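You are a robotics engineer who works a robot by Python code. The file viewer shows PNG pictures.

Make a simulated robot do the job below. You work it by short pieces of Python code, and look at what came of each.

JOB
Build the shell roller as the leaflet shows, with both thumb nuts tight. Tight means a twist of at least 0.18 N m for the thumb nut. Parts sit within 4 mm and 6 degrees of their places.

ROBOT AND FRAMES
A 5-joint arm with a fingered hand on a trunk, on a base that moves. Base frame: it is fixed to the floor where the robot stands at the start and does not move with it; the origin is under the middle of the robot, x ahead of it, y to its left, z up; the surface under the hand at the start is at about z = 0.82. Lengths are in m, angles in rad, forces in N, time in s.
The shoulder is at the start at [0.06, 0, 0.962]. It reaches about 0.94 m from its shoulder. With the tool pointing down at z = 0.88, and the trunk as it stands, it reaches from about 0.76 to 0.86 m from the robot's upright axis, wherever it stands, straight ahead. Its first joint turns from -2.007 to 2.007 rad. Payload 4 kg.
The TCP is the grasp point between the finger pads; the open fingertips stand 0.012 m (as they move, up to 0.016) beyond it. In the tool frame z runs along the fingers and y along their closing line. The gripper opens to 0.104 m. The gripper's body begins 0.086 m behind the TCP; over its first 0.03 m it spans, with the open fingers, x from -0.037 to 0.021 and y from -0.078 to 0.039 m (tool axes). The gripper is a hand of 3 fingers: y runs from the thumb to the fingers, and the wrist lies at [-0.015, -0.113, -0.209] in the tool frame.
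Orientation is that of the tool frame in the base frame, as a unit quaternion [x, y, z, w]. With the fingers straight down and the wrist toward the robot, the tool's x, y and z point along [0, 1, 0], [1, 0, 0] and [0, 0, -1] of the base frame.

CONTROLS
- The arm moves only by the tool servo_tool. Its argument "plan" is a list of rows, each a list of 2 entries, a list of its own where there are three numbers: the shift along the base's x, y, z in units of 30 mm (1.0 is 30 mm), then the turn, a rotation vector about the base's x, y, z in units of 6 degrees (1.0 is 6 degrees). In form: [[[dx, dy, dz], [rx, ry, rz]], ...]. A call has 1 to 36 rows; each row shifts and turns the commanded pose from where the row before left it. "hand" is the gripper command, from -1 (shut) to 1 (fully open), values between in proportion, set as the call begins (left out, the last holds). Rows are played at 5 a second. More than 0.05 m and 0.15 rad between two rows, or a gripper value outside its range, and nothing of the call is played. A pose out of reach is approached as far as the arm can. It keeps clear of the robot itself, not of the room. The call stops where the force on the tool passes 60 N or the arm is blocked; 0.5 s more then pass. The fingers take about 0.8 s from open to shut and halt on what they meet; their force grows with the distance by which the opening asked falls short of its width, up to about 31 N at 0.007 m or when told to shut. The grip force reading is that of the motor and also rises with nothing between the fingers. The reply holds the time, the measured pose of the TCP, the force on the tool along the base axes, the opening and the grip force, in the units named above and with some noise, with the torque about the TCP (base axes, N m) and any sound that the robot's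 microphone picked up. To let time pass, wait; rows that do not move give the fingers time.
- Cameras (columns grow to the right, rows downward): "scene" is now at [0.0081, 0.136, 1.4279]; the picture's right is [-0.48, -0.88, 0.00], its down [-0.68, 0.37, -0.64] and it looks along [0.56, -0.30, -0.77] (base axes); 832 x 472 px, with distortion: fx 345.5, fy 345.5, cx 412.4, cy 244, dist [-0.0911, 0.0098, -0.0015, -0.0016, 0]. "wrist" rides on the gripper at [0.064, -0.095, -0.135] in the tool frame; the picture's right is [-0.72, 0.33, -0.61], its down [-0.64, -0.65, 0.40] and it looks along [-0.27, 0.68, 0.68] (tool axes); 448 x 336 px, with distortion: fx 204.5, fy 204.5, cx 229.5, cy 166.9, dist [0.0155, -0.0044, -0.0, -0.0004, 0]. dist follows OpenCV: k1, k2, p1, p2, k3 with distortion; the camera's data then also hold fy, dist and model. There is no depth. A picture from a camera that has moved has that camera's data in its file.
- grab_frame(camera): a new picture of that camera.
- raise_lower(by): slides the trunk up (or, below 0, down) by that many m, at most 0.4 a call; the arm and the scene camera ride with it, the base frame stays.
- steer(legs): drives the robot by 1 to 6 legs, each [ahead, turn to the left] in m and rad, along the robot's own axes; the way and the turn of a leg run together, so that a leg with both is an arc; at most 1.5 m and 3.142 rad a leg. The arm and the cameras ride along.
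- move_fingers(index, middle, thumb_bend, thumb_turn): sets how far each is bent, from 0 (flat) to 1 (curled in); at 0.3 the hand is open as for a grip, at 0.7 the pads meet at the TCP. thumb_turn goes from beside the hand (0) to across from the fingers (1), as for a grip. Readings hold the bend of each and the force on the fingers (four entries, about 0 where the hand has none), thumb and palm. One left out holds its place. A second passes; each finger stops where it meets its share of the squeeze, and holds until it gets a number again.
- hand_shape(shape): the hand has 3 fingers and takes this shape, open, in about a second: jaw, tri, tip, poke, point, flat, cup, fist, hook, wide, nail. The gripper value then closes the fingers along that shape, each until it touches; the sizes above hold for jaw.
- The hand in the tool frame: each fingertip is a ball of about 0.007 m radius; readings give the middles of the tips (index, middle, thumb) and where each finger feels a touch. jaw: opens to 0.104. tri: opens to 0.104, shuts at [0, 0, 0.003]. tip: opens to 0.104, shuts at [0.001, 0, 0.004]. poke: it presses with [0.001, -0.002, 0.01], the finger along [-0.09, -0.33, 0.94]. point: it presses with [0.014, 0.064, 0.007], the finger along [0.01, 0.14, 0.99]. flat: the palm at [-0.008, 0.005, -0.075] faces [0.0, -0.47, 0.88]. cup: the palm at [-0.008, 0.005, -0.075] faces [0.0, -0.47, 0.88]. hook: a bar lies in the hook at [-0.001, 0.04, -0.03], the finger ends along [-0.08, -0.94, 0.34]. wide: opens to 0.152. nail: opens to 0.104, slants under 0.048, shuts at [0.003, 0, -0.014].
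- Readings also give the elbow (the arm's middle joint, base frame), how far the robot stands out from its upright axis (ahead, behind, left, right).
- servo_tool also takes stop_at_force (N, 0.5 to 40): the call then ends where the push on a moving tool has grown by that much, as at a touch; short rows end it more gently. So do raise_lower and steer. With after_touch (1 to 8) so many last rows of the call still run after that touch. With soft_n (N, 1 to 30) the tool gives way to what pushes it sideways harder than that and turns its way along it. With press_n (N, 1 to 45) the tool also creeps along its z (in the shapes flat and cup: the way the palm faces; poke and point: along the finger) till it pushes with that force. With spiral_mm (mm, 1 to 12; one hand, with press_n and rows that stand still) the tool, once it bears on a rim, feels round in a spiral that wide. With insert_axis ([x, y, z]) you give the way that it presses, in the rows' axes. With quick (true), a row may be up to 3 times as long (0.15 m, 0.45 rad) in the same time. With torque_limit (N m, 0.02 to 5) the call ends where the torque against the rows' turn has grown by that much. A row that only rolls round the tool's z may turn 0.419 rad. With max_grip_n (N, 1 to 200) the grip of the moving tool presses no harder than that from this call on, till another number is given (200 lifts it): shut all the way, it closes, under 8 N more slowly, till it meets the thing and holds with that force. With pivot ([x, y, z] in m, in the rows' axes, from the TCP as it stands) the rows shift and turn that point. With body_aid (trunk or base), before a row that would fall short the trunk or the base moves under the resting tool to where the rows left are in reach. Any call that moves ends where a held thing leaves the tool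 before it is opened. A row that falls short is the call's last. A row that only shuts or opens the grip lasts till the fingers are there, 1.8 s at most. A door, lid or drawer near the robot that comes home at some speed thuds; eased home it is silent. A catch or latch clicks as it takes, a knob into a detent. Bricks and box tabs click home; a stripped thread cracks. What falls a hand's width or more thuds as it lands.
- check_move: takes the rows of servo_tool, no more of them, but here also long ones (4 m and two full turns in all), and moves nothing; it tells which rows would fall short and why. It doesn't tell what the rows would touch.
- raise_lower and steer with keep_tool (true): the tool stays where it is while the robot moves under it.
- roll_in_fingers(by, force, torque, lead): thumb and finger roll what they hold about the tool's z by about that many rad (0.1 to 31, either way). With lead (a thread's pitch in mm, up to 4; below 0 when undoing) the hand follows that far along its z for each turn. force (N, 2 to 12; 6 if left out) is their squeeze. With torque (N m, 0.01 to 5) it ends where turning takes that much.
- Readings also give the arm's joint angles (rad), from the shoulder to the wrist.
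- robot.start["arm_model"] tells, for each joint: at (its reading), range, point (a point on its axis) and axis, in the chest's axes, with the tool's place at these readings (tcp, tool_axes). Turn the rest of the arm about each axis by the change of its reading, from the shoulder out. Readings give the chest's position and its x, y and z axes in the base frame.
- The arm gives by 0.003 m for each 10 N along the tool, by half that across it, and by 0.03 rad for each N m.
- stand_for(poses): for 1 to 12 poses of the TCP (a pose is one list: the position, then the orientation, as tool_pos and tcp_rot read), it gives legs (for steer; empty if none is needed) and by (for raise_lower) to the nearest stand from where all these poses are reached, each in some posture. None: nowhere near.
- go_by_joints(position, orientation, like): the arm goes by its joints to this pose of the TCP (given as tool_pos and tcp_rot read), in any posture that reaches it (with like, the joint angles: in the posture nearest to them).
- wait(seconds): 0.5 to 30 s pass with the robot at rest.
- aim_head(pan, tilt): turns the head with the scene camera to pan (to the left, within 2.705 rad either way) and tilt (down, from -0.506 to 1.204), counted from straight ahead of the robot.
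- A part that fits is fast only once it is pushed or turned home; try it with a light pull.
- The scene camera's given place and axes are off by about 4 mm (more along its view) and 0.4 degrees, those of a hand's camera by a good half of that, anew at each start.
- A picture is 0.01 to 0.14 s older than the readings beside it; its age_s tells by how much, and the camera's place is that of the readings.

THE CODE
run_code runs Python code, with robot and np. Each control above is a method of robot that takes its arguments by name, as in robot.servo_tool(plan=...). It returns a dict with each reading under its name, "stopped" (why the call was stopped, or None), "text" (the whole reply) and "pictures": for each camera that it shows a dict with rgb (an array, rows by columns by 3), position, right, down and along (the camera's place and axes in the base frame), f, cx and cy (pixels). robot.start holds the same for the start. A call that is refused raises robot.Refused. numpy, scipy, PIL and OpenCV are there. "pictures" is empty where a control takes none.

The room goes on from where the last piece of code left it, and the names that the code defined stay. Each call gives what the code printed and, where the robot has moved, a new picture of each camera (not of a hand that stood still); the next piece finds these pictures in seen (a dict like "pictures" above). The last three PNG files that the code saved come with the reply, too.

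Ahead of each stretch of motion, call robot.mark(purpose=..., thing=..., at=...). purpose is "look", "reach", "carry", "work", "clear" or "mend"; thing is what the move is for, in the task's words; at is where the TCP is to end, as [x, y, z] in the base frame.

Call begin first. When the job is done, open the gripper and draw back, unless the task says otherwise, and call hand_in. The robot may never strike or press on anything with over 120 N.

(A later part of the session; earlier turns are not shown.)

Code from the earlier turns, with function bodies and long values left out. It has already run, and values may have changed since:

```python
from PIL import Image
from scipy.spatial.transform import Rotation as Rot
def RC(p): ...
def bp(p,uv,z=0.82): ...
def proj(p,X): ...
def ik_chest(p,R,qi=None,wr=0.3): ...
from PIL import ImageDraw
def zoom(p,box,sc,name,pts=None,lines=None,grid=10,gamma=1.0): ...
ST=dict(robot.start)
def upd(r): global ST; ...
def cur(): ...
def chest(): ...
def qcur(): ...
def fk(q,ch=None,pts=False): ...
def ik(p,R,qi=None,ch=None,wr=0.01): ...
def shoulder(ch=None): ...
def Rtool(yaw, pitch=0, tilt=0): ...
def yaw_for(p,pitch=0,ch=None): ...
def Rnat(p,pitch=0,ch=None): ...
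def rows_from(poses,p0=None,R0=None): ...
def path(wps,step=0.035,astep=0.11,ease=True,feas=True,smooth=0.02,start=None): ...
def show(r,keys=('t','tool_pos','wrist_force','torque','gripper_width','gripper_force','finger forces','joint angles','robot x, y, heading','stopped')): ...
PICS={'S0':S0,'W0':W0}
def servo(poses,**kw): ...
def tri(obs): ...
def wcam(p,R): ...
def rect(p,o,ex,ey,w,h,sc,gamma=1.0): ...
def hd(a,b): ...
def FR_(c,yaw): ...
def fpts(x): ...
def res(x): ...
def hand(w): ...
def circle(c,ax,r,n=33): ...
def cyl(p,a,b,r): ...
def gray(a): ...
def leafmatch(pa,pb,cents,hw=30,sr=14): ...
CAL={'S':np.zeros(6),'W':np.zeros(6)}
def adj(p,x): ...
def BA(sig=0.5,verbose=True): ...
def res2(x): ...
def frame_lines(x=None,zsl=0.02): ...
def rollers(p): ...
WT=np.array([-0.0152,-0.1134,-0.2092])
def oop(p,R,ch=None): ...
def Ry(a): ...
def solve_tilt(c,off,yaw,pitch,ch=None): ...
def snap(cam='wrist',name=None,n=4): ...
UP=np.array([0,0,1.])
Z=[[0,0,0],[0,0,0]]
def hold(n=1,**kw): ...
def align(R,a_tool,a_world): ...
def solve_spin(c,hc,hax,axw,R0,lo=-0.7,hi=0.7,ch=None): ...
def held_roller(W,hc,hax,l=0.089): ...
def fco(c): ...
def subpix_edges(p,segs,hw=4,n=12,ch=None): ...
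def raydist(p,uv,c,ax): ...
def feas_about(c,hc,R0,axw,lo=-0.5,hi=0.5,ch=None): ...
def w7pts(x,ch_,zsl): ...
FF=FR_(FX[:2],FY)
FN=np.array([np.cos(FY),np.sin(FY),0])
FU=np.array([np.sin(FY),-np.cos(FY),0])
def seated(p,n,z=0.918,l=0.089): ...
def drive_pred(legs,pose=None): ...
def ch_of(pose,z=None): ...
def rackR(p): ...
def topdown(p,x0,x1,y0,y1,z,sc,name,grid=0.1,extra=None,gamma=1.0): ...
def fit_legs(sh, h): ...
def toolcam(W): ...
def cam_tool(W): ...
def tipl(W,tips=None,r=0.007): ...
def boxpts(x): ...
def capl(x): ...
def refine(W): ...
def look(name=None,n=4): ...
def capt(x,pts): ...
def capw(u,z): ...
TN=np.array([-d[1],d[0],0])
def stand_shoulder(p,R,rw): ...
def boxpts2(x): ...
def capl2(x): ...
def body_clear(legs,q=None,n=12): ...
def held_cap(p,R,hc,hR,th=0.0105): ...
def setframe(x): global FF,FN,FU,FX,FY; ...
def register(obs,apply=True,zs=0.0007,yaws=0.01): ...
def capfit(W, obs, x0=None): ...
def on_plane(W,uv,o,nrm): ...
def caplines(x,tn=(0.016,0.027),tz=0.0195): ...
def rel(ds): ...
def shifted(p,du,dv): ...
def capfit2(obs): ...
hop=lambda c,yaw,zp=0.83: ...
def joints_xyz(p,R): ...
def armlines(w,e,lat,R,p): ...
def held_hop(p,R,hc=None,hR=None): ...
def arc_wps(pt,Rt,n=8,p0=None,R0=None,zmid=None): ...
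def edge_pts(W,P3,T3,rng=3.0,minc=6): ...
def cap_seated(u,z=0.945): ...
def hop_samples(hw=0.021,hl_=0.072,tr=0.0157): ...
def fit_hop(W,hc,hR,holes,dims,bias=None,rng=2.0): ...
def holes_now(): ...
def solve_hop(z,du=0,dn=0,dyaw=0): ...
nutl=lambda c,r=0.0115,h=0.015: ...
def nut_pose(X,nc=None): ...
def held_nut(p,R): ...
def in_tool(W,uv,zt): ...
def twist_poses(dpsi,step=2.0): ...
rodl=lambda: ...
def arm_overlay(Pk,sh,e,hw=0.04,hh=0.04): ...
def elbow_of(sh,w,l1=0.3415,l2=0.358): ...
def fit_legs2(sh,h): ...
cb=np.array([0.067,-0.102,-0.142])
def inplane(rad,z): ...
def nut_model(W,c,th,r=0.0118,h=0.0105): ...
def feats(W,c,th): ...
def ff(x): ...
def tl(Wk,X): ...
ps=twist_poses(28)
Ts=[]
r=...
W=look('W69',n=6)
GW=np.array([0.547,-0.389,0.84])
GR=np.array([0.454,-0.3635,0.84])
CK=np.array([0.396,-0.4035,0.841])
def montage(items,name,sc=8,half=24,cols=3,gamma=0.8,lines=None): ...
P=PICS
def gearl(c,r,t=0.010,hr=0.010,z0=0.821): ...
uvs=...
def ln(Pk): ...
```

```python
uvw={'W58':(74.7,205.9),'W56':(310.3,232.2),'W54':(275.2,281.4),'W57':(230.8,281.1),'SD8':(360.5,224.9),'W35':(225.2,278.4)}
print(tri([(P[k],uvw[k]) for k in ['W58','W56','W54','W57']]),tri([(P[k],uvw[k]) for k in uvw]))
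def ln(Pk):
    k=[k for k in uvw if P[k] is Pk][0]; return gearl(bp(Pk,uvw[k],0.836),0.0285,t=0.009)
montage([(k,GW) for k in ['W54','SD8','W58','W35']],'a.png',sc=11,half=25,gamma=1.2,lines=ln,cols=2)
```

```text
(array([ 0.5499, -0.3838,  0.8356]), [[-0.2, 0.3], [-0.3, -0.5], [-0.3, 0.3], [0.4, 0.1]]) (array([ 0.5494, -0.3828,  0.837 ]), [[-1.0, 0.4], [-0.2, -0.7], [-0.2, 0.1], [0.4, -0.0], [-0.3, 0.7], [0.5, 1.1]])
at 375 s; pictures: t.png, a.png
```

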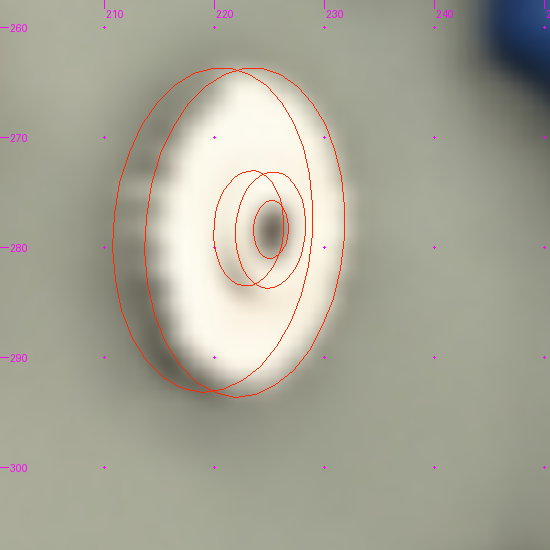

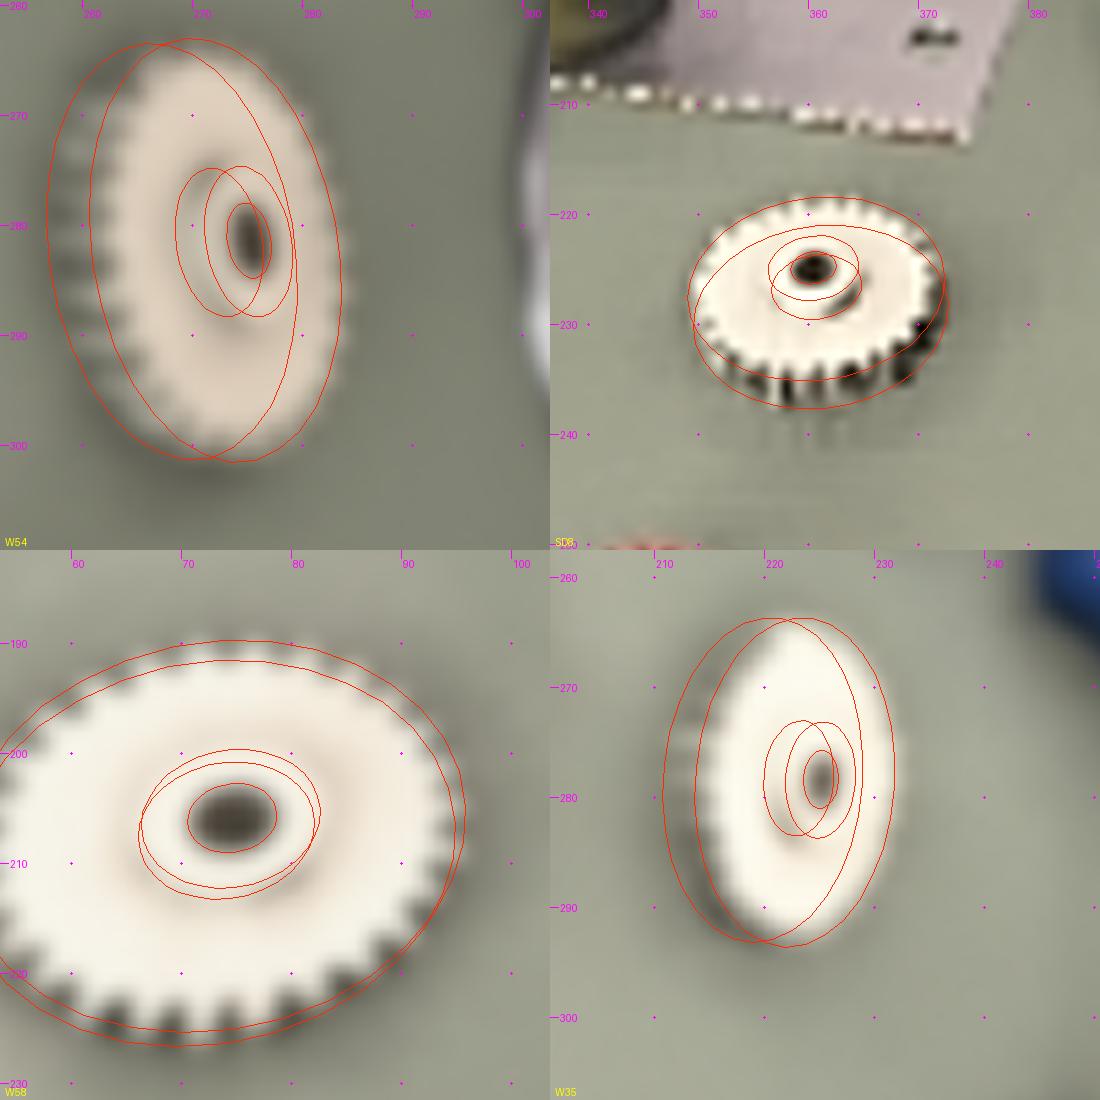

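```python
GW=np.array([0.550,-0.384,0.836]); GR=np.array([0.455,-0.362,0.836])
def Rshaft(rho):
    z=-FU; y=-np.cos(rho)*UP+np.sin(rho)*FN; return np.c_[np.cross(y,z),y,z]
for rho in (30,35,40):
    Rs=Rshaft(np.radians(rho)); pt=FF(0.084,-0.0216,0.918)
    w=pt+Rs@WT; _,az=stand_shoulder(pt,Rs,0.5); rw=(w[:2]@TN[:2]-0.075)/(np.cos(az)*TN[0]+np.sin(az)*TN[1])
    sh,az=stand_shoulder(pt,Rs,rw); legs=fit_legs(sh,1.27); pose=drive_pred(legs); ch=ch_of(pose)
    print(rho,np.round(sh,3),round(rw,3),round(np.degrees(az),1),np.round(legs,3).tolist(),np.round(pose,3),np.round(body_clear(legs)[:,:3].min(0),3))
    for X,R_ in [(GR,Rnat(GR,0,ch)),(GW,Rnat(GW,0,ch)),(GW+UP*0.12,Rnat(GW,0,ch)),(pt,Rs),(pt+FU*0.06,Rs)]:
        q,e,er=ik(X,R_,qcur(),ch); print('    ',np.round(q,2),round(e*1000,1),round(np.degrees(er),1))
```

```text
30 [-0.15 -0.79] 0.606 44.9 [[0.051, 0.749], [-0.668, 0.0]] [-0.168 -0.848  1.27 ] [0.082 0.03  0.001]
     [ 0.67  1.03  1.12  0.35 -0.  ] 0.0 0.0
     [0.76 1.41 0.37 0.72 0.  ] 0.0 0.0
     [0.76 1.32 0.21 0.94 0.  ] 0.0 1.4
     [ 0.49  1.02  1.24 -0.15  2.52] 0.0 0.0
     [ 0.51  0.88  1.53 -0.29  2.5 ] 0.0 1.4
35 [-0.131 -0.725] 0.544 42.2 [[0.047, 0.749], [-0.596, 0.0]] [-0.149 -0.782  1.27 ] [0.083 0.099 0.002]
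     [ 0.74  0.87  1.42  0.21 -0.  ] 0.0 0.0
     [ 0.83  1.1   0.97  0.42 -0.  ] 0.0 0.0
     [ 0.83  0.95  0.91  0.64 -0.  ] 0.0 0.0
     [ 0.53  0.88  1.56 -0.35  2.42] 0.0 0.0
     [ 0.57  0.77  1.79 -0.48  2.41] 0.0 1.7
40 [-0.116 -0.674] 0.496 39.8 [[0.044, 0.749], [-0.54, 0.0]] [-0.134 -0.731  1.27 ] [0.084 0.152 0.003]
     [ 0.79  0.78  1.6   0.11 -0.  ] 0.0 0.0
     [ 0.88  0.98  1.21  0.31 -0.  ] 0.0 0.0
     [ 0.88  0.81  1.16  0.53 -0.  ] 0.0 0.0
     [ 0.58  0.8   1.76 -0.51  2.33] 0.0 0.0
     [ 0.62  0.71  1.97 -0.62  2.31] 0.0 2.0
at 375 s; pictures: none, as the robot has not moved
```

```python
p,R=cur()
robot.mark(purpose='clear',thing='second thumb nut',at=(p+UP*0.08).tolist())
r=hold(2,hand=hand(0.045))
pu=p+UP*0.08
r=servo(path([(p+UP*0.025,R),(pu,Rnat(pu))],step=0.022,astep=0.13))
W=look('W70',n=6)
robot.mark(purpose='reach',thing='red gear',at=(GR-UP*0.004).tolist())
r=upd(robot.steer(legs=[[0,0.755],[-0.555,0]])); show(r); print(shoulder())
S=snap('scene','SG1',n=8)
zoom(W,(110,150,300,336),5,'a.png',gamma=0.8)
```

```text
t: 376.7 | tool_pos: [0.5061, -0.0786, 0.9636] | wrist_force: [0.5, 0.4, -0.8] | torque: [-0.02, 0.0, -0.02] | gripper_width: 0.0464 | gripper_force: 0.0 | finger forces: [0.0, 0.1, 0.0, 0.0, 0.0, 0.1] | joint angles: [0.286, 0.112, 0.0, 2.295, 0.0, 0.03, 0.487] | robot x, y, heading: [-0.0042, -0.2461, 0.518] | stopped: None
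t: 379.1 | tool_pos: [0.5093, -0.0797, 1.0444] | wrist_force: [1.0, -0.3, -0.4] | torque: [0.0, 0.01, 0.02] | gripper_width: 0.0468 | gripper_force: 0.1 | finger forces: [0.0, 0.0, 0.0, 0.0, 0.0, 0.1] | joint angles: [0.26, 0.009, 0.0, 2.098, 0.0, 0.387, 0.007] | robot x, y, heading: [-0.0042, -0.2461, 0.518] | stopped: None
  err [2.6725 0.2866 1.0923] [ 0.0935 -0.0691 -0.4322]
t: 384.1 | tool_pos: [0.1016, -0.2982, 1.0444] | wrist_force: [0.3, 0.5, -0.2] | torque: [0.0, 0.03, -0.03] | gripper_width: 0.0468 | gripper_force: 0.1 | finger forces: [0.1, 0.0, 0.0, 0.0, 0.0, 0.0] | joint angles: [0.26, 0.01, 0.0, 2.093, 0.0, 0.396, -0.002] | robot x, y, heading: [-0.1668, -0.7641, 1.256] | stopped: None
[-0.1465 -0.7087  1.0622]
at 384 s; pictures: scene, wrist, a.png
```

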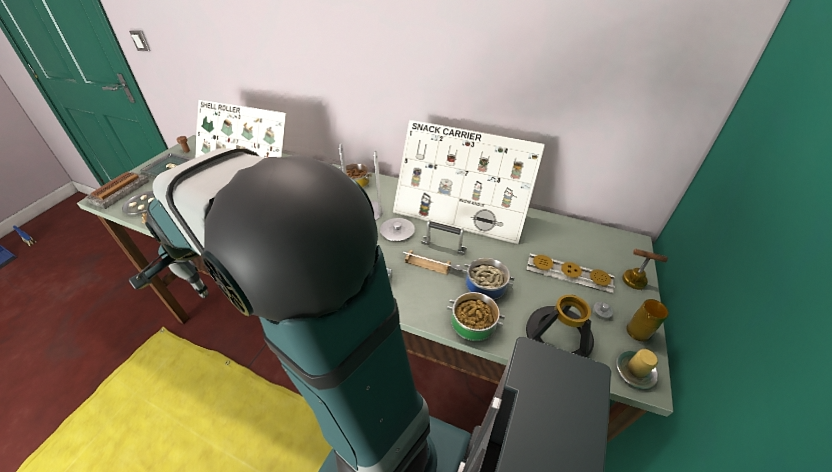

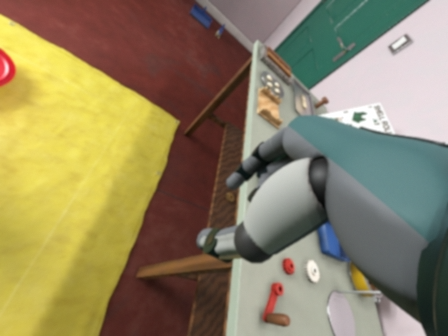

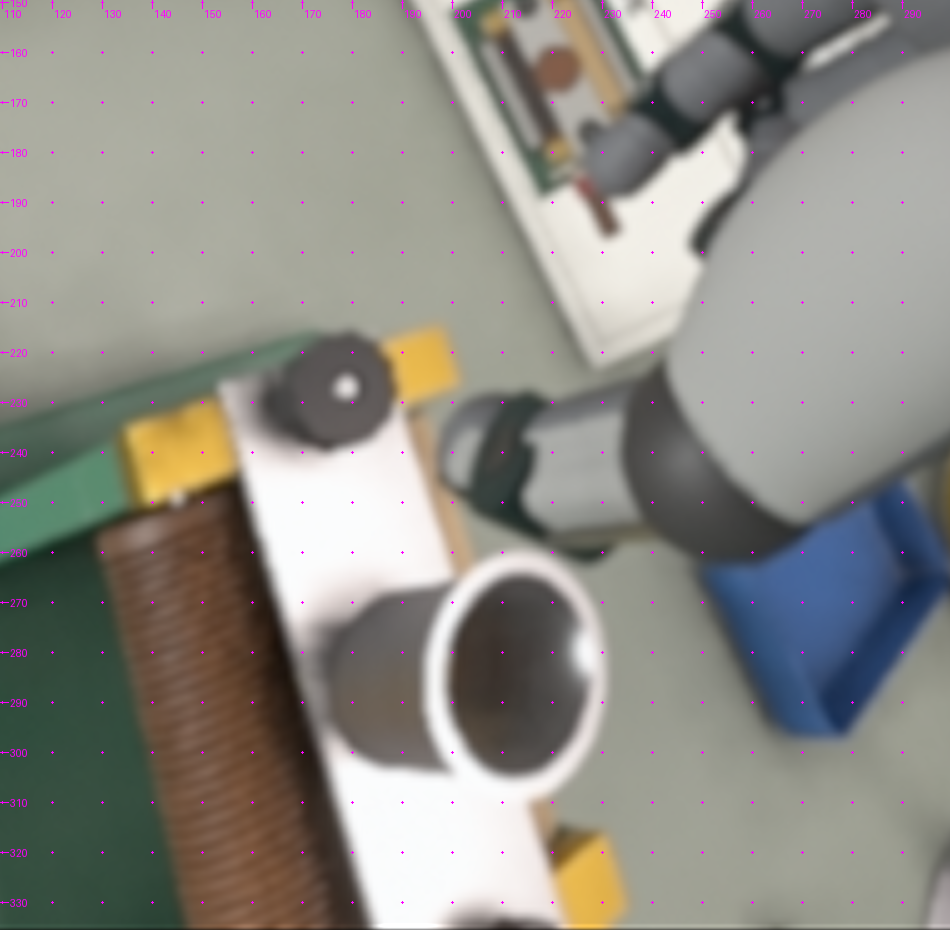

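```python
for n_ in (0.0216,-0.0216):
    p1,R1,t=solve_spin(FF(0.084,n_,0.918),np.zeros(3),np.array([0,0,1.]),-FU,Rshaft(np.radians(40)))
    rho=np.degrees(np.arctan2(R1[:,1]@FN,-R1[2,1])); q,e,er=ik(p1,R1,np.array([0.53,0.88,1.56,-0.35,2.42])); print(n_,rho,np.round(q,2),e)
    if n_<0:
        for tip in ([0.0085,0.034,0.004],[-0.0085,0.034,0.004]):
            X=fco(p1+R1@np.array(tip)); print('  clear',np.hypot(X[1]-0.0216,X[2]-0.918)-0.0182-0.007)
for X in (GR,GW,GW+UP*0.1): print(ik(X,Rnat(X)))
```

```text
0.0216 45.785473297013 [ 0.61  0.95  1.48 -0.42  2.23] 9.96478488966796e-09
-0.0216 38.66213263747173 [ 0.55  0.89  1.56 -0.39  2.36] 1.132196934749216e-08
  clear 0.0009885725052463682
  clear 0.017610561930957794
(array([ 0.7549,  0.8881,  1.39  ,  0.2177, -0.    ]), np.float64(1.5922675774113064e-08), np.float64(3.94101950030707e-05))
(array([ 0.8395,  1.1266,  0.9194,  0.4498, -0.    ]), np.float64(6.161312986625032e-09), np.float64(3.6080752714706943e-05))
(array([ 0.8395,  0.9966,  0.8764,  0.6228, -0.    ]), np.float64(2.7921593015362053e-09), np.float64(3.6079619876785506e-05))
at 384 s; pictures: none, as the robot has not moved
```

```python
robot.mark(purpose='reach',thing='red gear',at=(GR-UP*0.004).tolist())
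ph=GR+UP*0.06; Rh=Rnat(ph); pm=ph+UP*0.05
r=servo(path(arc_wps(pm,Rh,n=5)+[(ph,Rh)],step=0.035,smooth=0.03))
r=upd(robot.hand_shape(shape='jaw')); show(r)
W=look('W71',n=8)
uv=proj(W,GR[None])[0].astype(int)
zoom(W,(uv[0]-40,uv[1]-35,uv[0]+30,uv[1]+35),14,'a.png',lines=gearl(GR,0.0182,t=0.009),gamma=0.8,grid=5)
```

```text
t: 387.9 | tool_pos: [0.4536, -0.3631, 0.8977] | wrist_force: [0.4, 0.0, 0.5] | torque: [0.01, 0.02, 0.02] | gripper_width: 0.0468 | gripper_force: 0.0 | finger forces: [0.0, 0.1, 0.0, 0.0, 0.1, 0.1] | joint angles: [0.756, 0.782, 0.0, 1.395, 0.0, 0.325, -0.002] | robot x, y, heading: [-0.1664, -0.7635, 1.255] | stopped: None
  err [-1.4 -1.1  1.7] [-0.1371  0.2162  0.1054]
t: 388.8 | tool_pos: [0.4537, -0.363, 0.8978] | wrist_force: [0.0, 0.2, -0.5] | torque: [-0.05, -0.02, -0.01] | gripper_width: 0.095 | gripper_force: 0.0 | finger forces: [0.0, 0.0, 0.1, 0.0, 0.0, 0.0] | joint angles: [0.756, 0.782, 0.0, 1.395, 0.0, 0.325, -0.002] | robot x, y, heading: [-0.1664, -0.7635, 1.255] | stopped: None
at 390 s; pictures: scene, wrist, a.png
```

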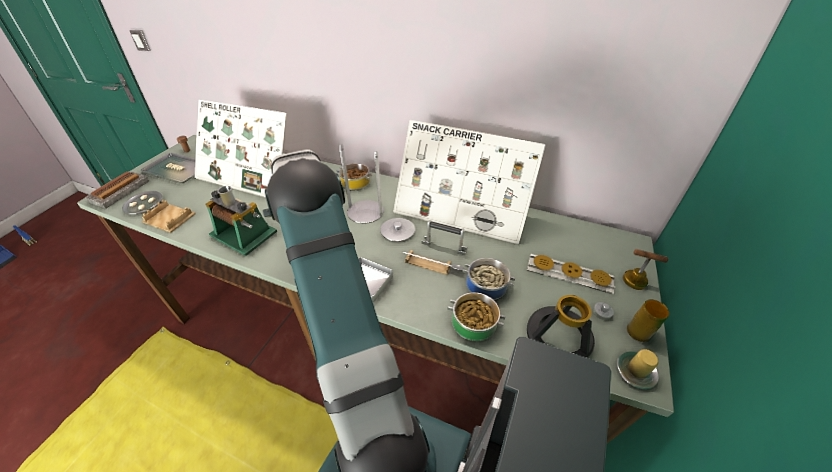

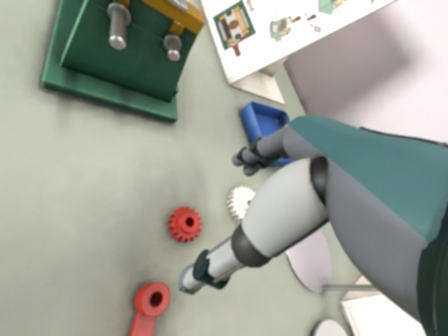

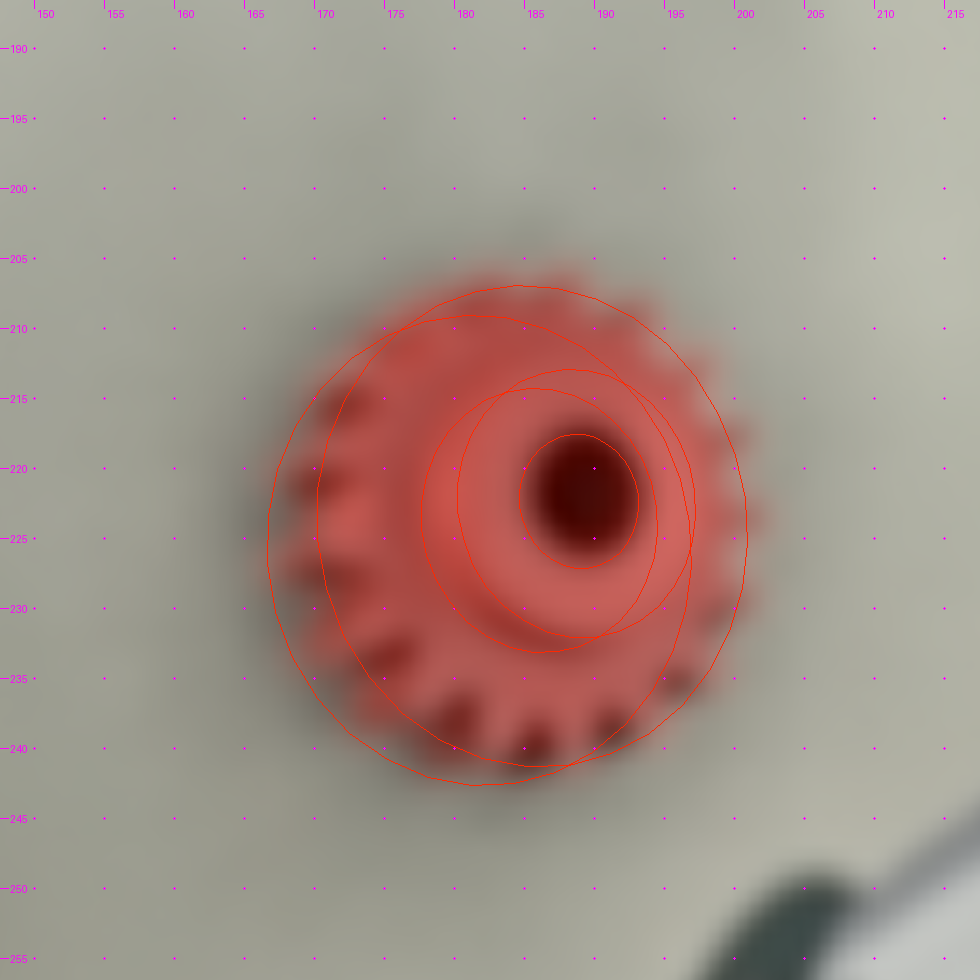

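```python
GR=bp(W,(189.4,221.6),0.836); print(GR)
pit=np.radians(1.5); pg=np.r_[GR[:2],0.832]; Rg=Rnat(pg,pit); pg=pg-Rg@np.array([-0.0003,0.0,0.004])*[1,1,0]
r=servo(path([(pg+UP*0.022,Rg),(pg+UP*0.006,Rg)],step=0.018),hand=hand(0.052))
W=look('W72',n=8); p,R=cur(); print(R.T@(GR-p),ST['fingertips'])
zoom(W,(180,165,260,255),11,'a.png',lines=gearl(GR,0.0182,t=0.009),gamma=0.8,grid=5)
zoom(PICS['W71'],(30,0,220,135),5.5,'b.png',lines=frame_lines()+cyl(PICS['W71'],FF(0.068,0.0216,0.918),FF(0.089,0.0216,0.918),0.0047)+cyl(PICS['W71'],FF(0.068,-0.0216,0.918),FF(0.106,-0.0216,0.918),0.0047),gamma=0.7)
```

```text
[ 0.4558 -0.3616  0.836 ]
t: 393.7 | tool_pos: [0.4561, -0.3596, 0.8374] | wrist_force: [-0.2, -0.2, -0.2] | torque: [-0.01, -0.03, 0.01] | gripper_width: 0.0453 | gripper_force: 0.0 | finger forces: [0.1, 0.0, 0.0, 0.0, 0.1, 0.0] | joint angles: [0.756, 0.881, 0.0, 1.412, 0.0, 0.18, 0.0] | robot x, y, heading: [-0.1664, -0.7635, 1.255] | stopped: None
  err [ 0.4963  1.7762 -0.6   ] [-0.0941  0.1341  0.0756]
[-0.0006 -0.0011  0.0016] [[0.0058, 0.0287, 0.0039], [-0.011, 0.0311, 0.0029], [0.0004, -0.0266, 0.002]]
at 394 s; pictures: scene, wrist, a.png, b.png
```

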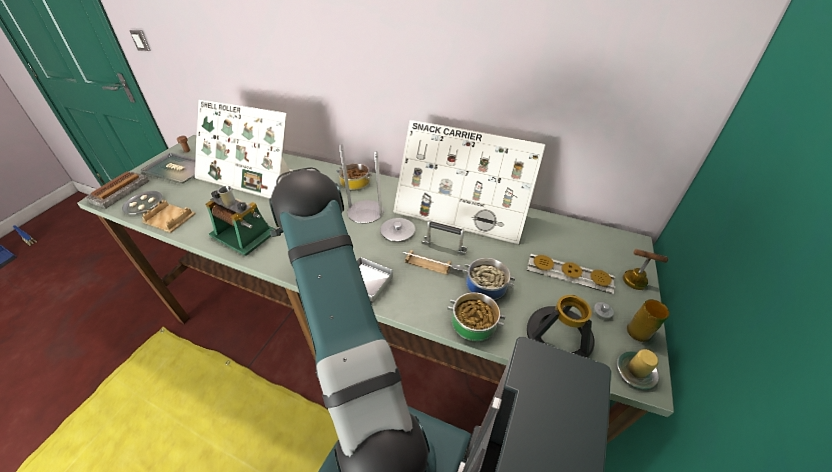

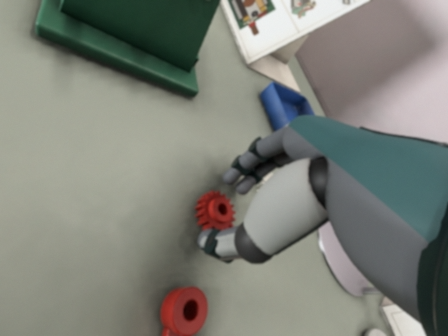

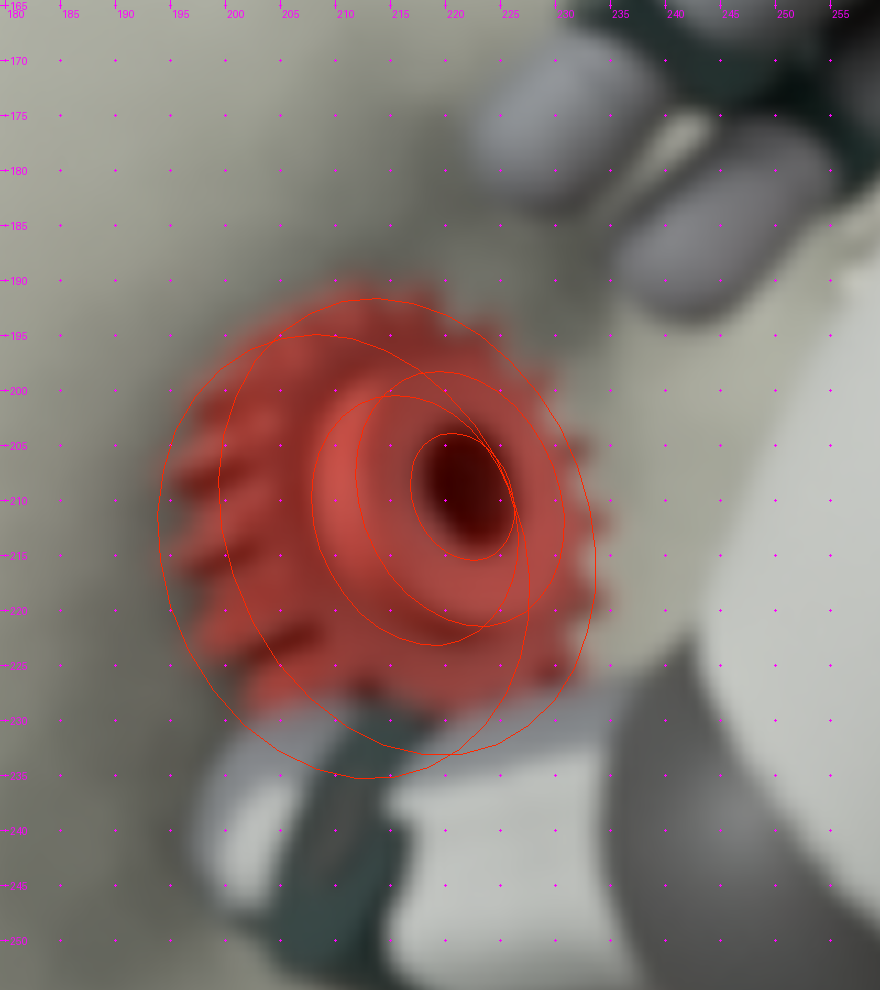

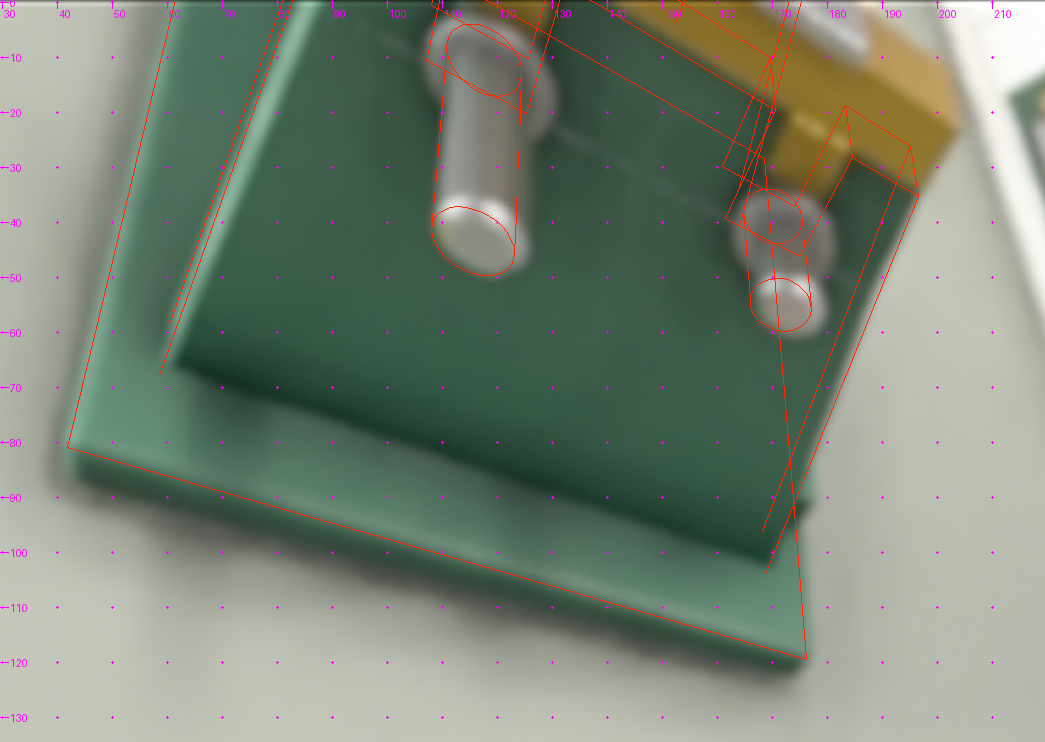

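```python
d0=-R[:,1]*0.0014*[1,1,0]
r=upd(robot.servo_tool(plan=rel([d0]+[-UP*0.0015]*7),stop_at_force=2)); show(r); print(ST['touch'],ST['fingertips'])
W=look('W73',n=6); p,R=cur(); print(R.T@(GR-p))
zoom(W,(180,165,260,255),11,'a.png',lines=gearl(GR,0.0182,t=0.009),gamma=0.8,grid=5)
```

```text
t: 395.8 | tool_pos: [0.4566, -0.3608, 0.833] | wrist_force: [0.2, -0.2, -0.6] | torque: [-0.01, -0.02, 0.03] | gripper_width: 0.0507 | gripper_force: 0.0 | finger forces: [0.0, 0.0, 0.0, 0.1, 0.1, 0.1] | joint angles: [0.756, 0.888, 0.0, 1.415, 0.0, 0.169, 0.0] | robot x, y, heading: [-0.1664, -0.7635, 1.255] | stopped: stopped in row 8: the force on the tool changed by as much as was asked; the commanded pose now lies on the row's line, as far along as the tool got
Traceback (most recent call last):
  File "code139", line 2, in <module>
    r=upd(robot.servo_tool(plan=rel([d0]+[-UP*0.0015]*7),stop_at_force=2)); show(r); print(ST['touch'],ST['fingertips'])
                                                                                           ~~^^^^^^^^^
KeyError: 'touch'
at 396 s; pictures: scene, wrist
```

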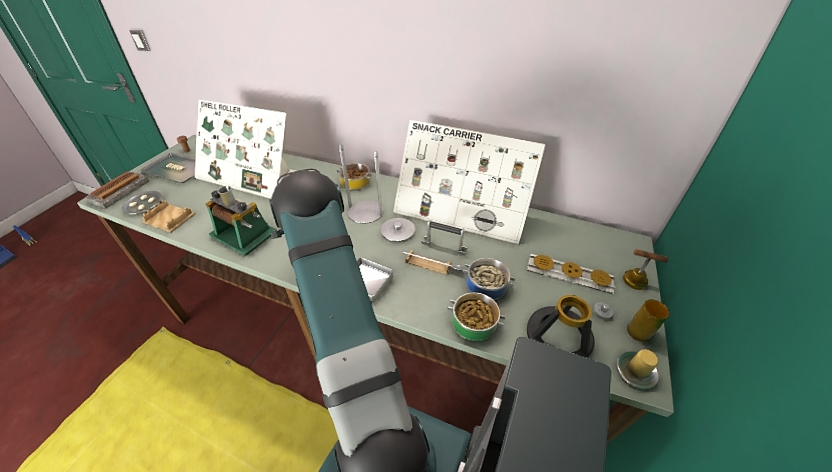

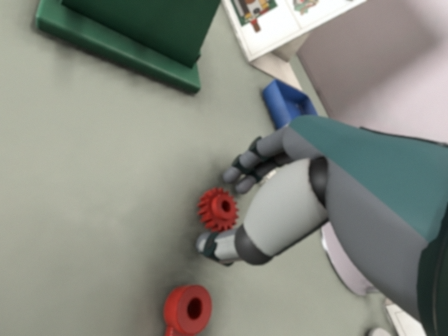

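```python
W=look('W73',n=6); p,R=cur(); print(R.T@(GR-p),ST['fingertips'])
r=upd(robot.servo_tool(plan=rel([-UP*0.0008])+[Z]*6,hand=-1,max_grip_n=14)); show(r); print(ST.get('touch'),ST['fingertips'],ST.get('mean force'))
W=look('W74',n=8); p,R=cur()
zoom(PICS['W73'],(180,165,260,255),11,'a.png',lines=gearl(GR,0.0182,t=0.009),gamma=0.8,grid=5)
zoom(W,(180,165,260,255),11,'b.png',lines=gearl(GR,0.0182,t=0.009),gamma=0.8,grid=5)
```

```text
[-0.     -0.0003 -0.0028] [[0.0058, 0.0324, 0.0042], [-0.011, 0.0329, 0.0028], [0.0009, -0.0336, 0.0018]]
t: 398.6 | tool_pos: [0.4565, -0.3618, 0.8331] | wrist_force: [0.8, 0.1, 0.0] | torque: [-0.03, 0.0, -0.03] | gripper_width: 0.0243 | gripper_force: 9.4 | finger forces: [4.3, 3.6, 0.0, 0.1, 8.4, 0.0] | joint angles: [0.757, 0.887, 0.0, 1.417, 0.0, 0.168, -0.002] | robot x, y, heading: [-0.1664, -0.7635, 1.255] | stopped: None
[[0.0059, 0.0138, 0.0033], [-0.008, 0.0099, 0.0029], [0.0002, -0.0183, 0.0027]] [[0.0053, 0.0182, 0.0041], [-0.0107, 0.0139, 0.0043], [-0.0001, -0.0234, 0.0026]] [0.11, 0.12, 0.17]
at 399 s; pictures: scene, wrist, a.png, b.png
```

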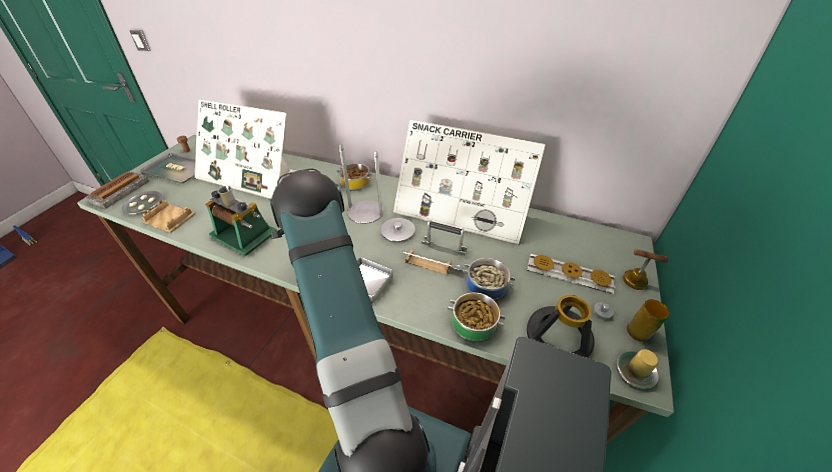

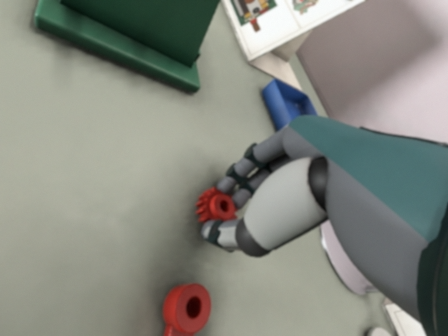

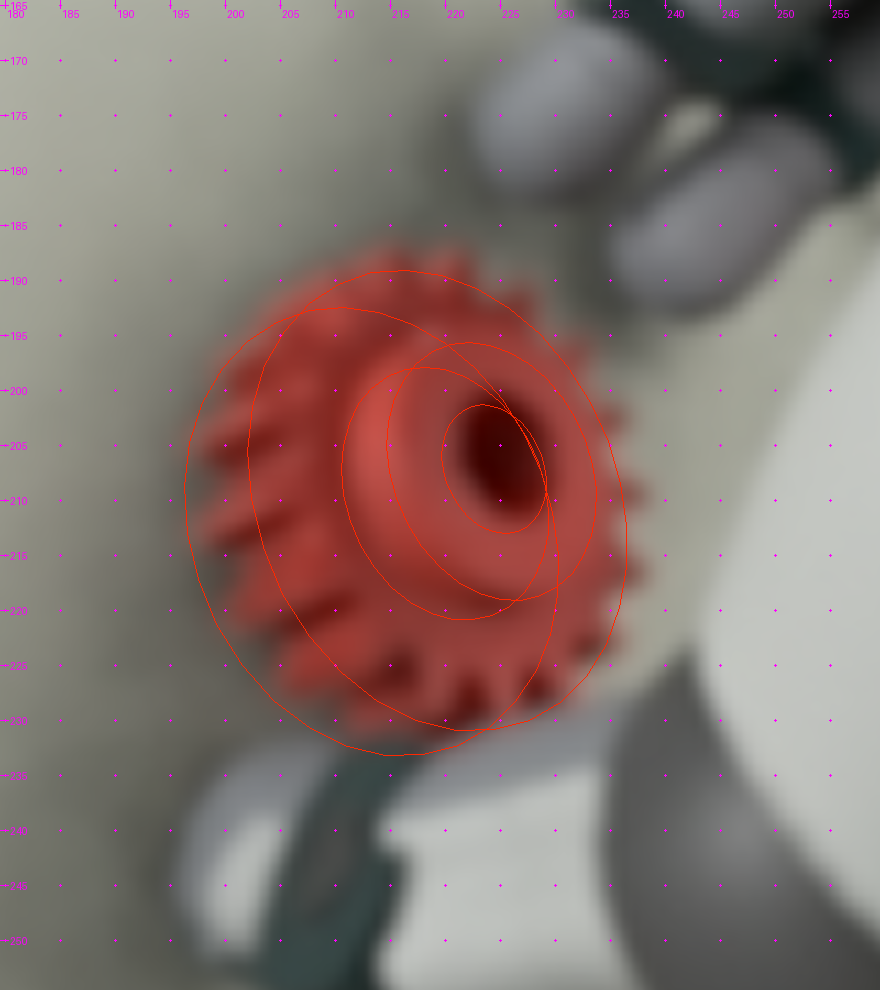

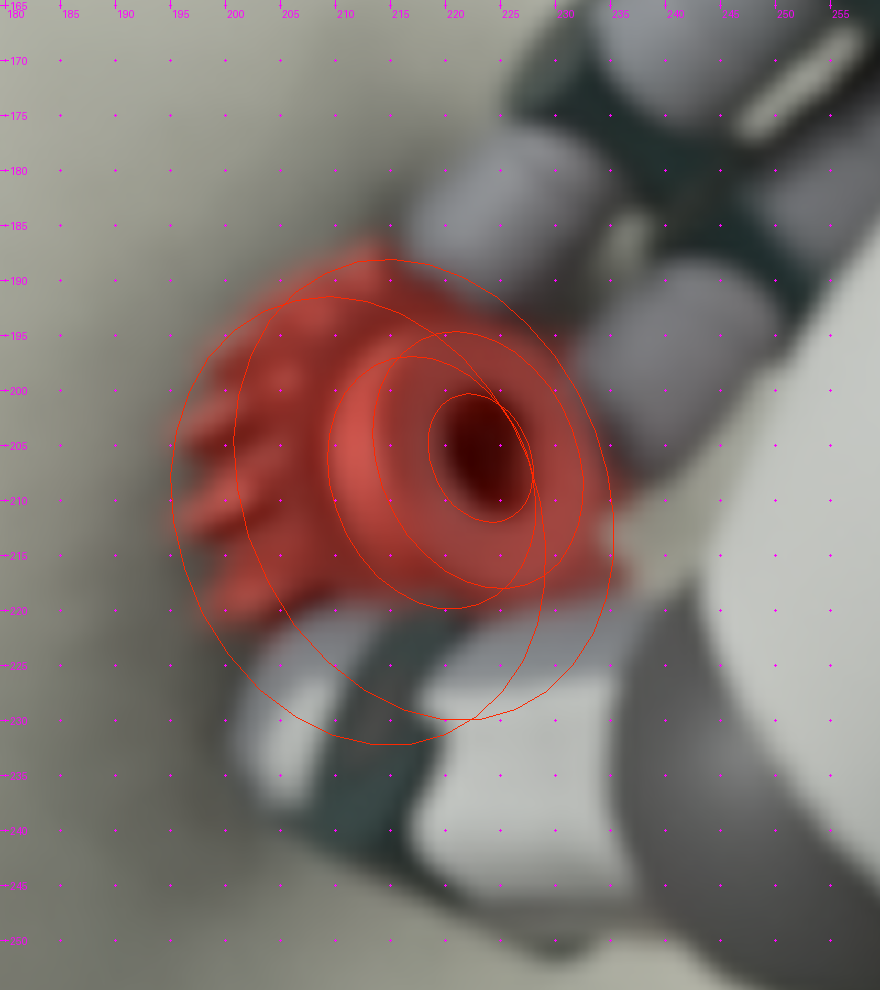

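```python
def jpath(qs,vmax=0.04,amax=0.14,ease=True,sm=0.25):
    qs=[qcur()]+[np.array(q,float) for q in qs]
    dense=np.vstack([np.linspace(qs[i],qs[i+1],40,endpoint=False) for i in range(len(qs)-1)]+[qs[-1][None]])
    k=int(40*sm); 
    if len(qs)>2 and k>0:
        d2=dense.copy()
        for i in range(len(dense)):
            h=min(k,i,len(dense)-1-i); d2[i]=dense[i-h:i+h+1].mean(0)
        dense=d2
    F=[fk(q) for q in dense]
    L=np.r_[0,np.cumsum([max(np.linalg.norm(F[i+1][0]-F[i][0])/vmax,Rot.from_matrix(F[i+1][1]@F[i][1].T).magnitude()/amax) for i in range(len(F)-1)])]
    n=int(np.ceil(L[-1]+(1.6 if ease else 0))); w=np.ones(n)
    if ease and n>=4: w[0]=w[-1]=0.45; w[1]=w[-2]=0.8
    s=np.cumsum(w)/w.sum()*L[-1]
    Q=np.array([[np.interp(si,L,dense[:,j]) for j in range(5)] for si in s]); jpath.Q=Q
    return [fk(q) for q in Q]
KEY={'tipI':(0.006,0.025,0.011),'tipT':(0,-0.03,0.01),'knuck':(-0.005,0.05,-0.05),'thb':(0,-0.06,-0.07),'cam':tuple(cb),'wrist':tuple(WT)}
def report(ps,every=2):
    for p_,R_ in ps[::every]+[ps[-1]]:
        print(' '.join(k+str(np.round(fco(p_+R_@np.array(v))*1000).astype(int)) for k,v in KEY.items()))
p,R=cur()
gc=np.array([0.002,-0.0015,0.011]); gax=R.T@(-UP)
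p1,R1,t=solve_spin(FF(0.089+0.03,0.0216,0.918),gc,gax,-FU,Rshaft(np.radians(45)))
q1,e,er=ik(p1,R1,np.array([0.61,0.95,1.48,-0.42,2.23])); print(q1,e,er)
qa=ik(p+UP*0.07,R)[0]
pm,Rm,_=solve_spin(FF(0.15,0.0216,0.935),gc,gax,-FU,Rshaft(np.radians(45))); qm=ik(pm,Rm,q1)[0]
ps=jpath([qa,qm,q1]); print(len(ps)); report(ps)
print('crank handle',fco(np.array([0.3555,-0.4451,0.872])))
```

```text
[ 0.6377  0.8614  1.6686 -0.5241  2.1957] 1.108232108026397e-08 8.763282051467196e-05
20
tipI[195  81 837] tipT[243  53 837] knuck[183 104 899] thb[268  34 916] cam[263 -46 987] wrist[ 323   12 1054]
tipI[189  79 885] tipT[235  47 884] knuck[183 105 947] thb[263  29 962] cam[ 256  -48 1036] wrist[ 324    8 1097]
tipI[175  74 889] tipT[213  34 885] knuck[183 106 948] thb[250  17 960] cam[ 242  -50 1043] wrist[ 327   -3 1087]
tipI[163  69 891] tipT[192  23 886] knuck[185 105 943] thb[238   7 956] cam[ 233  -48 1048] wrist[ 331  -14 1072]
tipI[153  65 894] tipT[174  14 891] knuck[189 102 936] thb[229  -1 955] cam[ 231  -45 1053] wrist[ 336  -25 1057]
tipI[146  61 899] tipT[159   7 900] knuck[194  96 929] thb[222  -9 957] cam[ 235  -39 1058] wrist[ 341  -36 1043]
tipI[143  57 905] tipT[150   2 912] knuck[200  89 921] thb[219 -15 960] cam[ 246  -33 1061] wrist[ 347  -48 1030]
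tipI[143  53 911] tipT[145  -1 926] knuck[205  79 912] thb[219 -20 964] cam[ 263  -27 1061] wrist[ 354  -60 1016]
tipI[145  48 916] tipT[145  -2 940] knuck[208  66 903] thb[223 -24 968] cam[ 282  -21 1057] wrist[ 360  -71 1004]
tipI[134  45 912] tipT[134  -1 943] knuck[196  55 888] thb[213 -25 964] cam[ 284  -14 1044] wrist[351 -78 990]
tipI[120  44 903] tipT[119  -1 936] knuck[181  54 879] thb[199 -24 958] cam[ 269  -11 1037] wrist[337 -76 985]
crank handle [0.3366 0.0128 0.872 ]
at 399 s; pictures: none, as the robot has not moved
```

```python
robot.mark(purpose='carry',thing='red gear',at=FF(0.084,0.0216,0.918).tolist())
r=servo([(p,R),(p+UP*0.004,R)]+ps,max_grip_n=20); print(ST.get('touch'),ST['fingertips'])
W=look('W75',n=10); p,R=cur(); S=snap('scene','SG2',n=8)
def held_gear(p,R,c,ax,r,t=0.009,H=0.015,hr=0.01):
    C=p+R@c; z=R@ax; return [circle(C-z*H,z,0.0048),circle(C-z*H,z,hr),circle(C-z*t,z,hr),circle(C-z*t,z,r),circle(C,z,r),circle(C,z,0.0048)]
def shafts(W): return cyl(W,FF(0.073,0.0216,0.918),FF(0.089,0.0216,0.918),0.0048)+cyl(W,FF(0.073,-0.0216,0.918),FF(0.106,-0.0216,0.918),0.0048)
zoom(W,(100,130,280,300),5.5,'a.png',lines=held_gear(p,R,gc,gax,0.0182)+shafts(W)+frame_lines(),gamma=0.7)
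zoom(W,(160,165,260,255),10,'b.png',gamma=0.7,grid=5)
```

```text
t: 403.5 | tool_pos: [0.4486, -0.2624, 0.9155] | wrist_force: [0.0, -0.1, -0.3] | torque: [-0.02, -0.01, 0.03] | gripper_width: 0.022 | gripper_force: 20.3 | finger forces: [11.3, 8.0, 0.0, 0.1, 19.6, 0.0] | joint angles: [0.639, 0.864, 0.0, 1.672, 0.0, -0.531, 2.196] | robot x, y, heading: [-0.1664, -0.7635, 1.255] | stopped: None
  err [ 0.1074 -1.9609 -0.2045] [-0.0985  0.0805 -0.0371]
[[0.0056, 0.0134, 0.0024], [-0.0088, 0.0091, 0.0042], [-0.0012, -0.0182, 0.003]] [[0.0064, 0.0169, 0.003], [-0.0113, 0.0129, 0.0043], [-0.0012, -0.0231, 0.0034]]
at 403 s; pictures: scene, wrist, a.png, b.png
```

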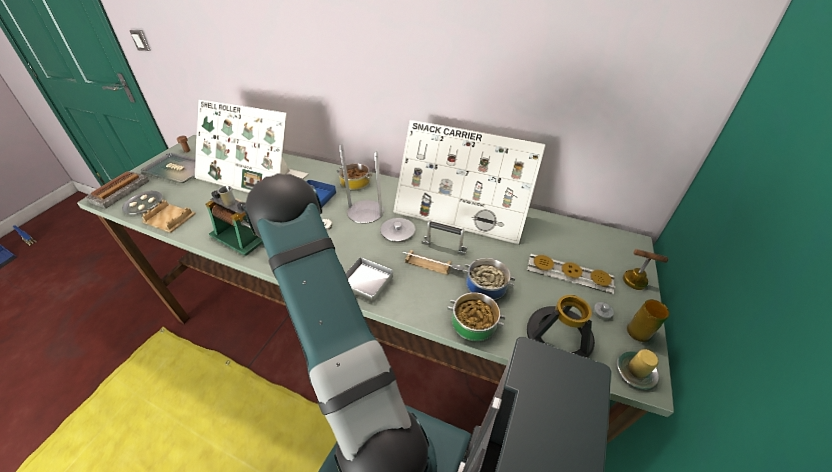

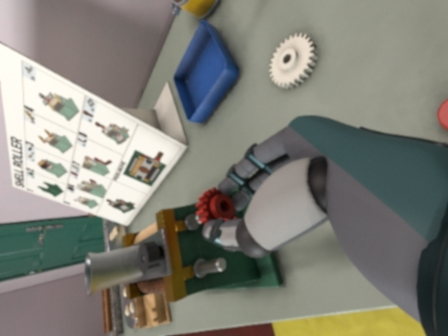

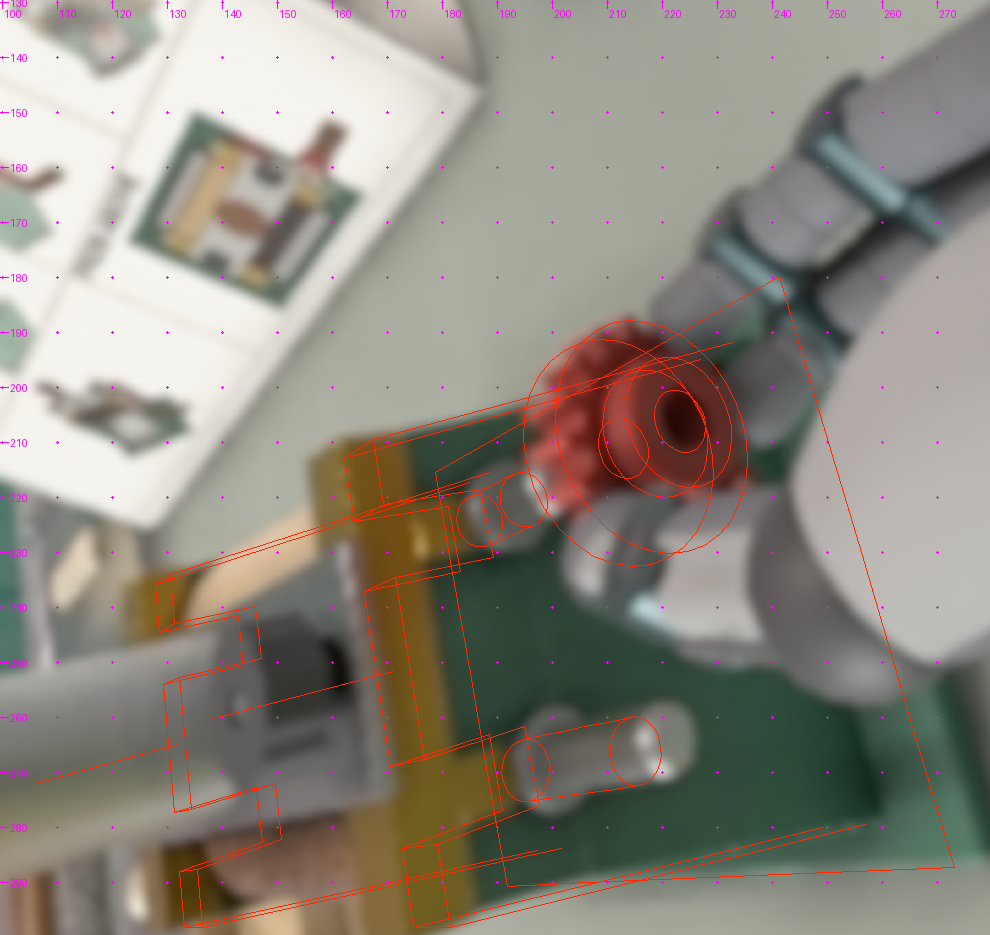

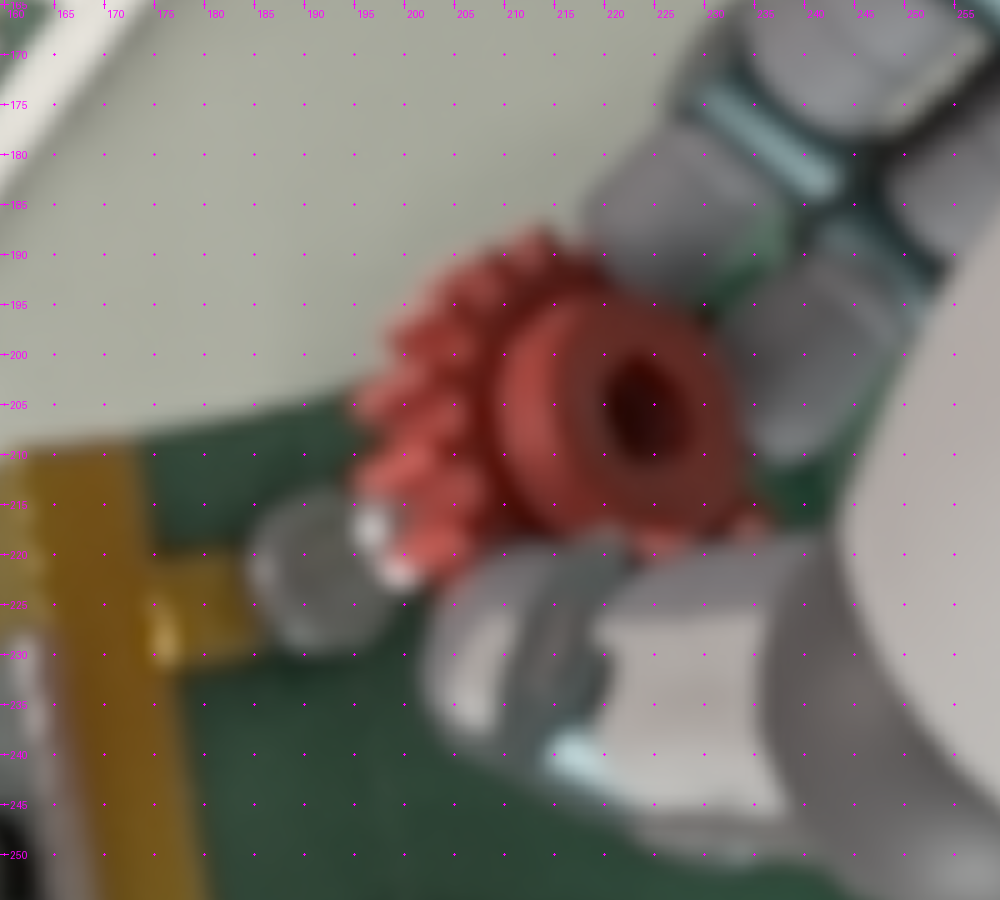

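```python
print(CAL)
zoom(W,(170,240,300,310),8,'a.png',gamma=0.6,grid=5)
zoom(W,(70,195,190,325),8,'b.png',gamma=0.6,grid=10)
zoom(PICS['W72'],(20,0,220,110),5,'c.png',gamma=0.6,grid=10,lines=frame_lines())
```

```text
{'S': array([ 0.0003,  0.0007, -0.0072, -0.0009, -0.    , -0.0008]), 'W': array([ 0.0002,  0.0001,  0.    , -0.0003,  0.0001, -0.0007])}
at 403 s; pictures: a.png, b.png, c.png
```

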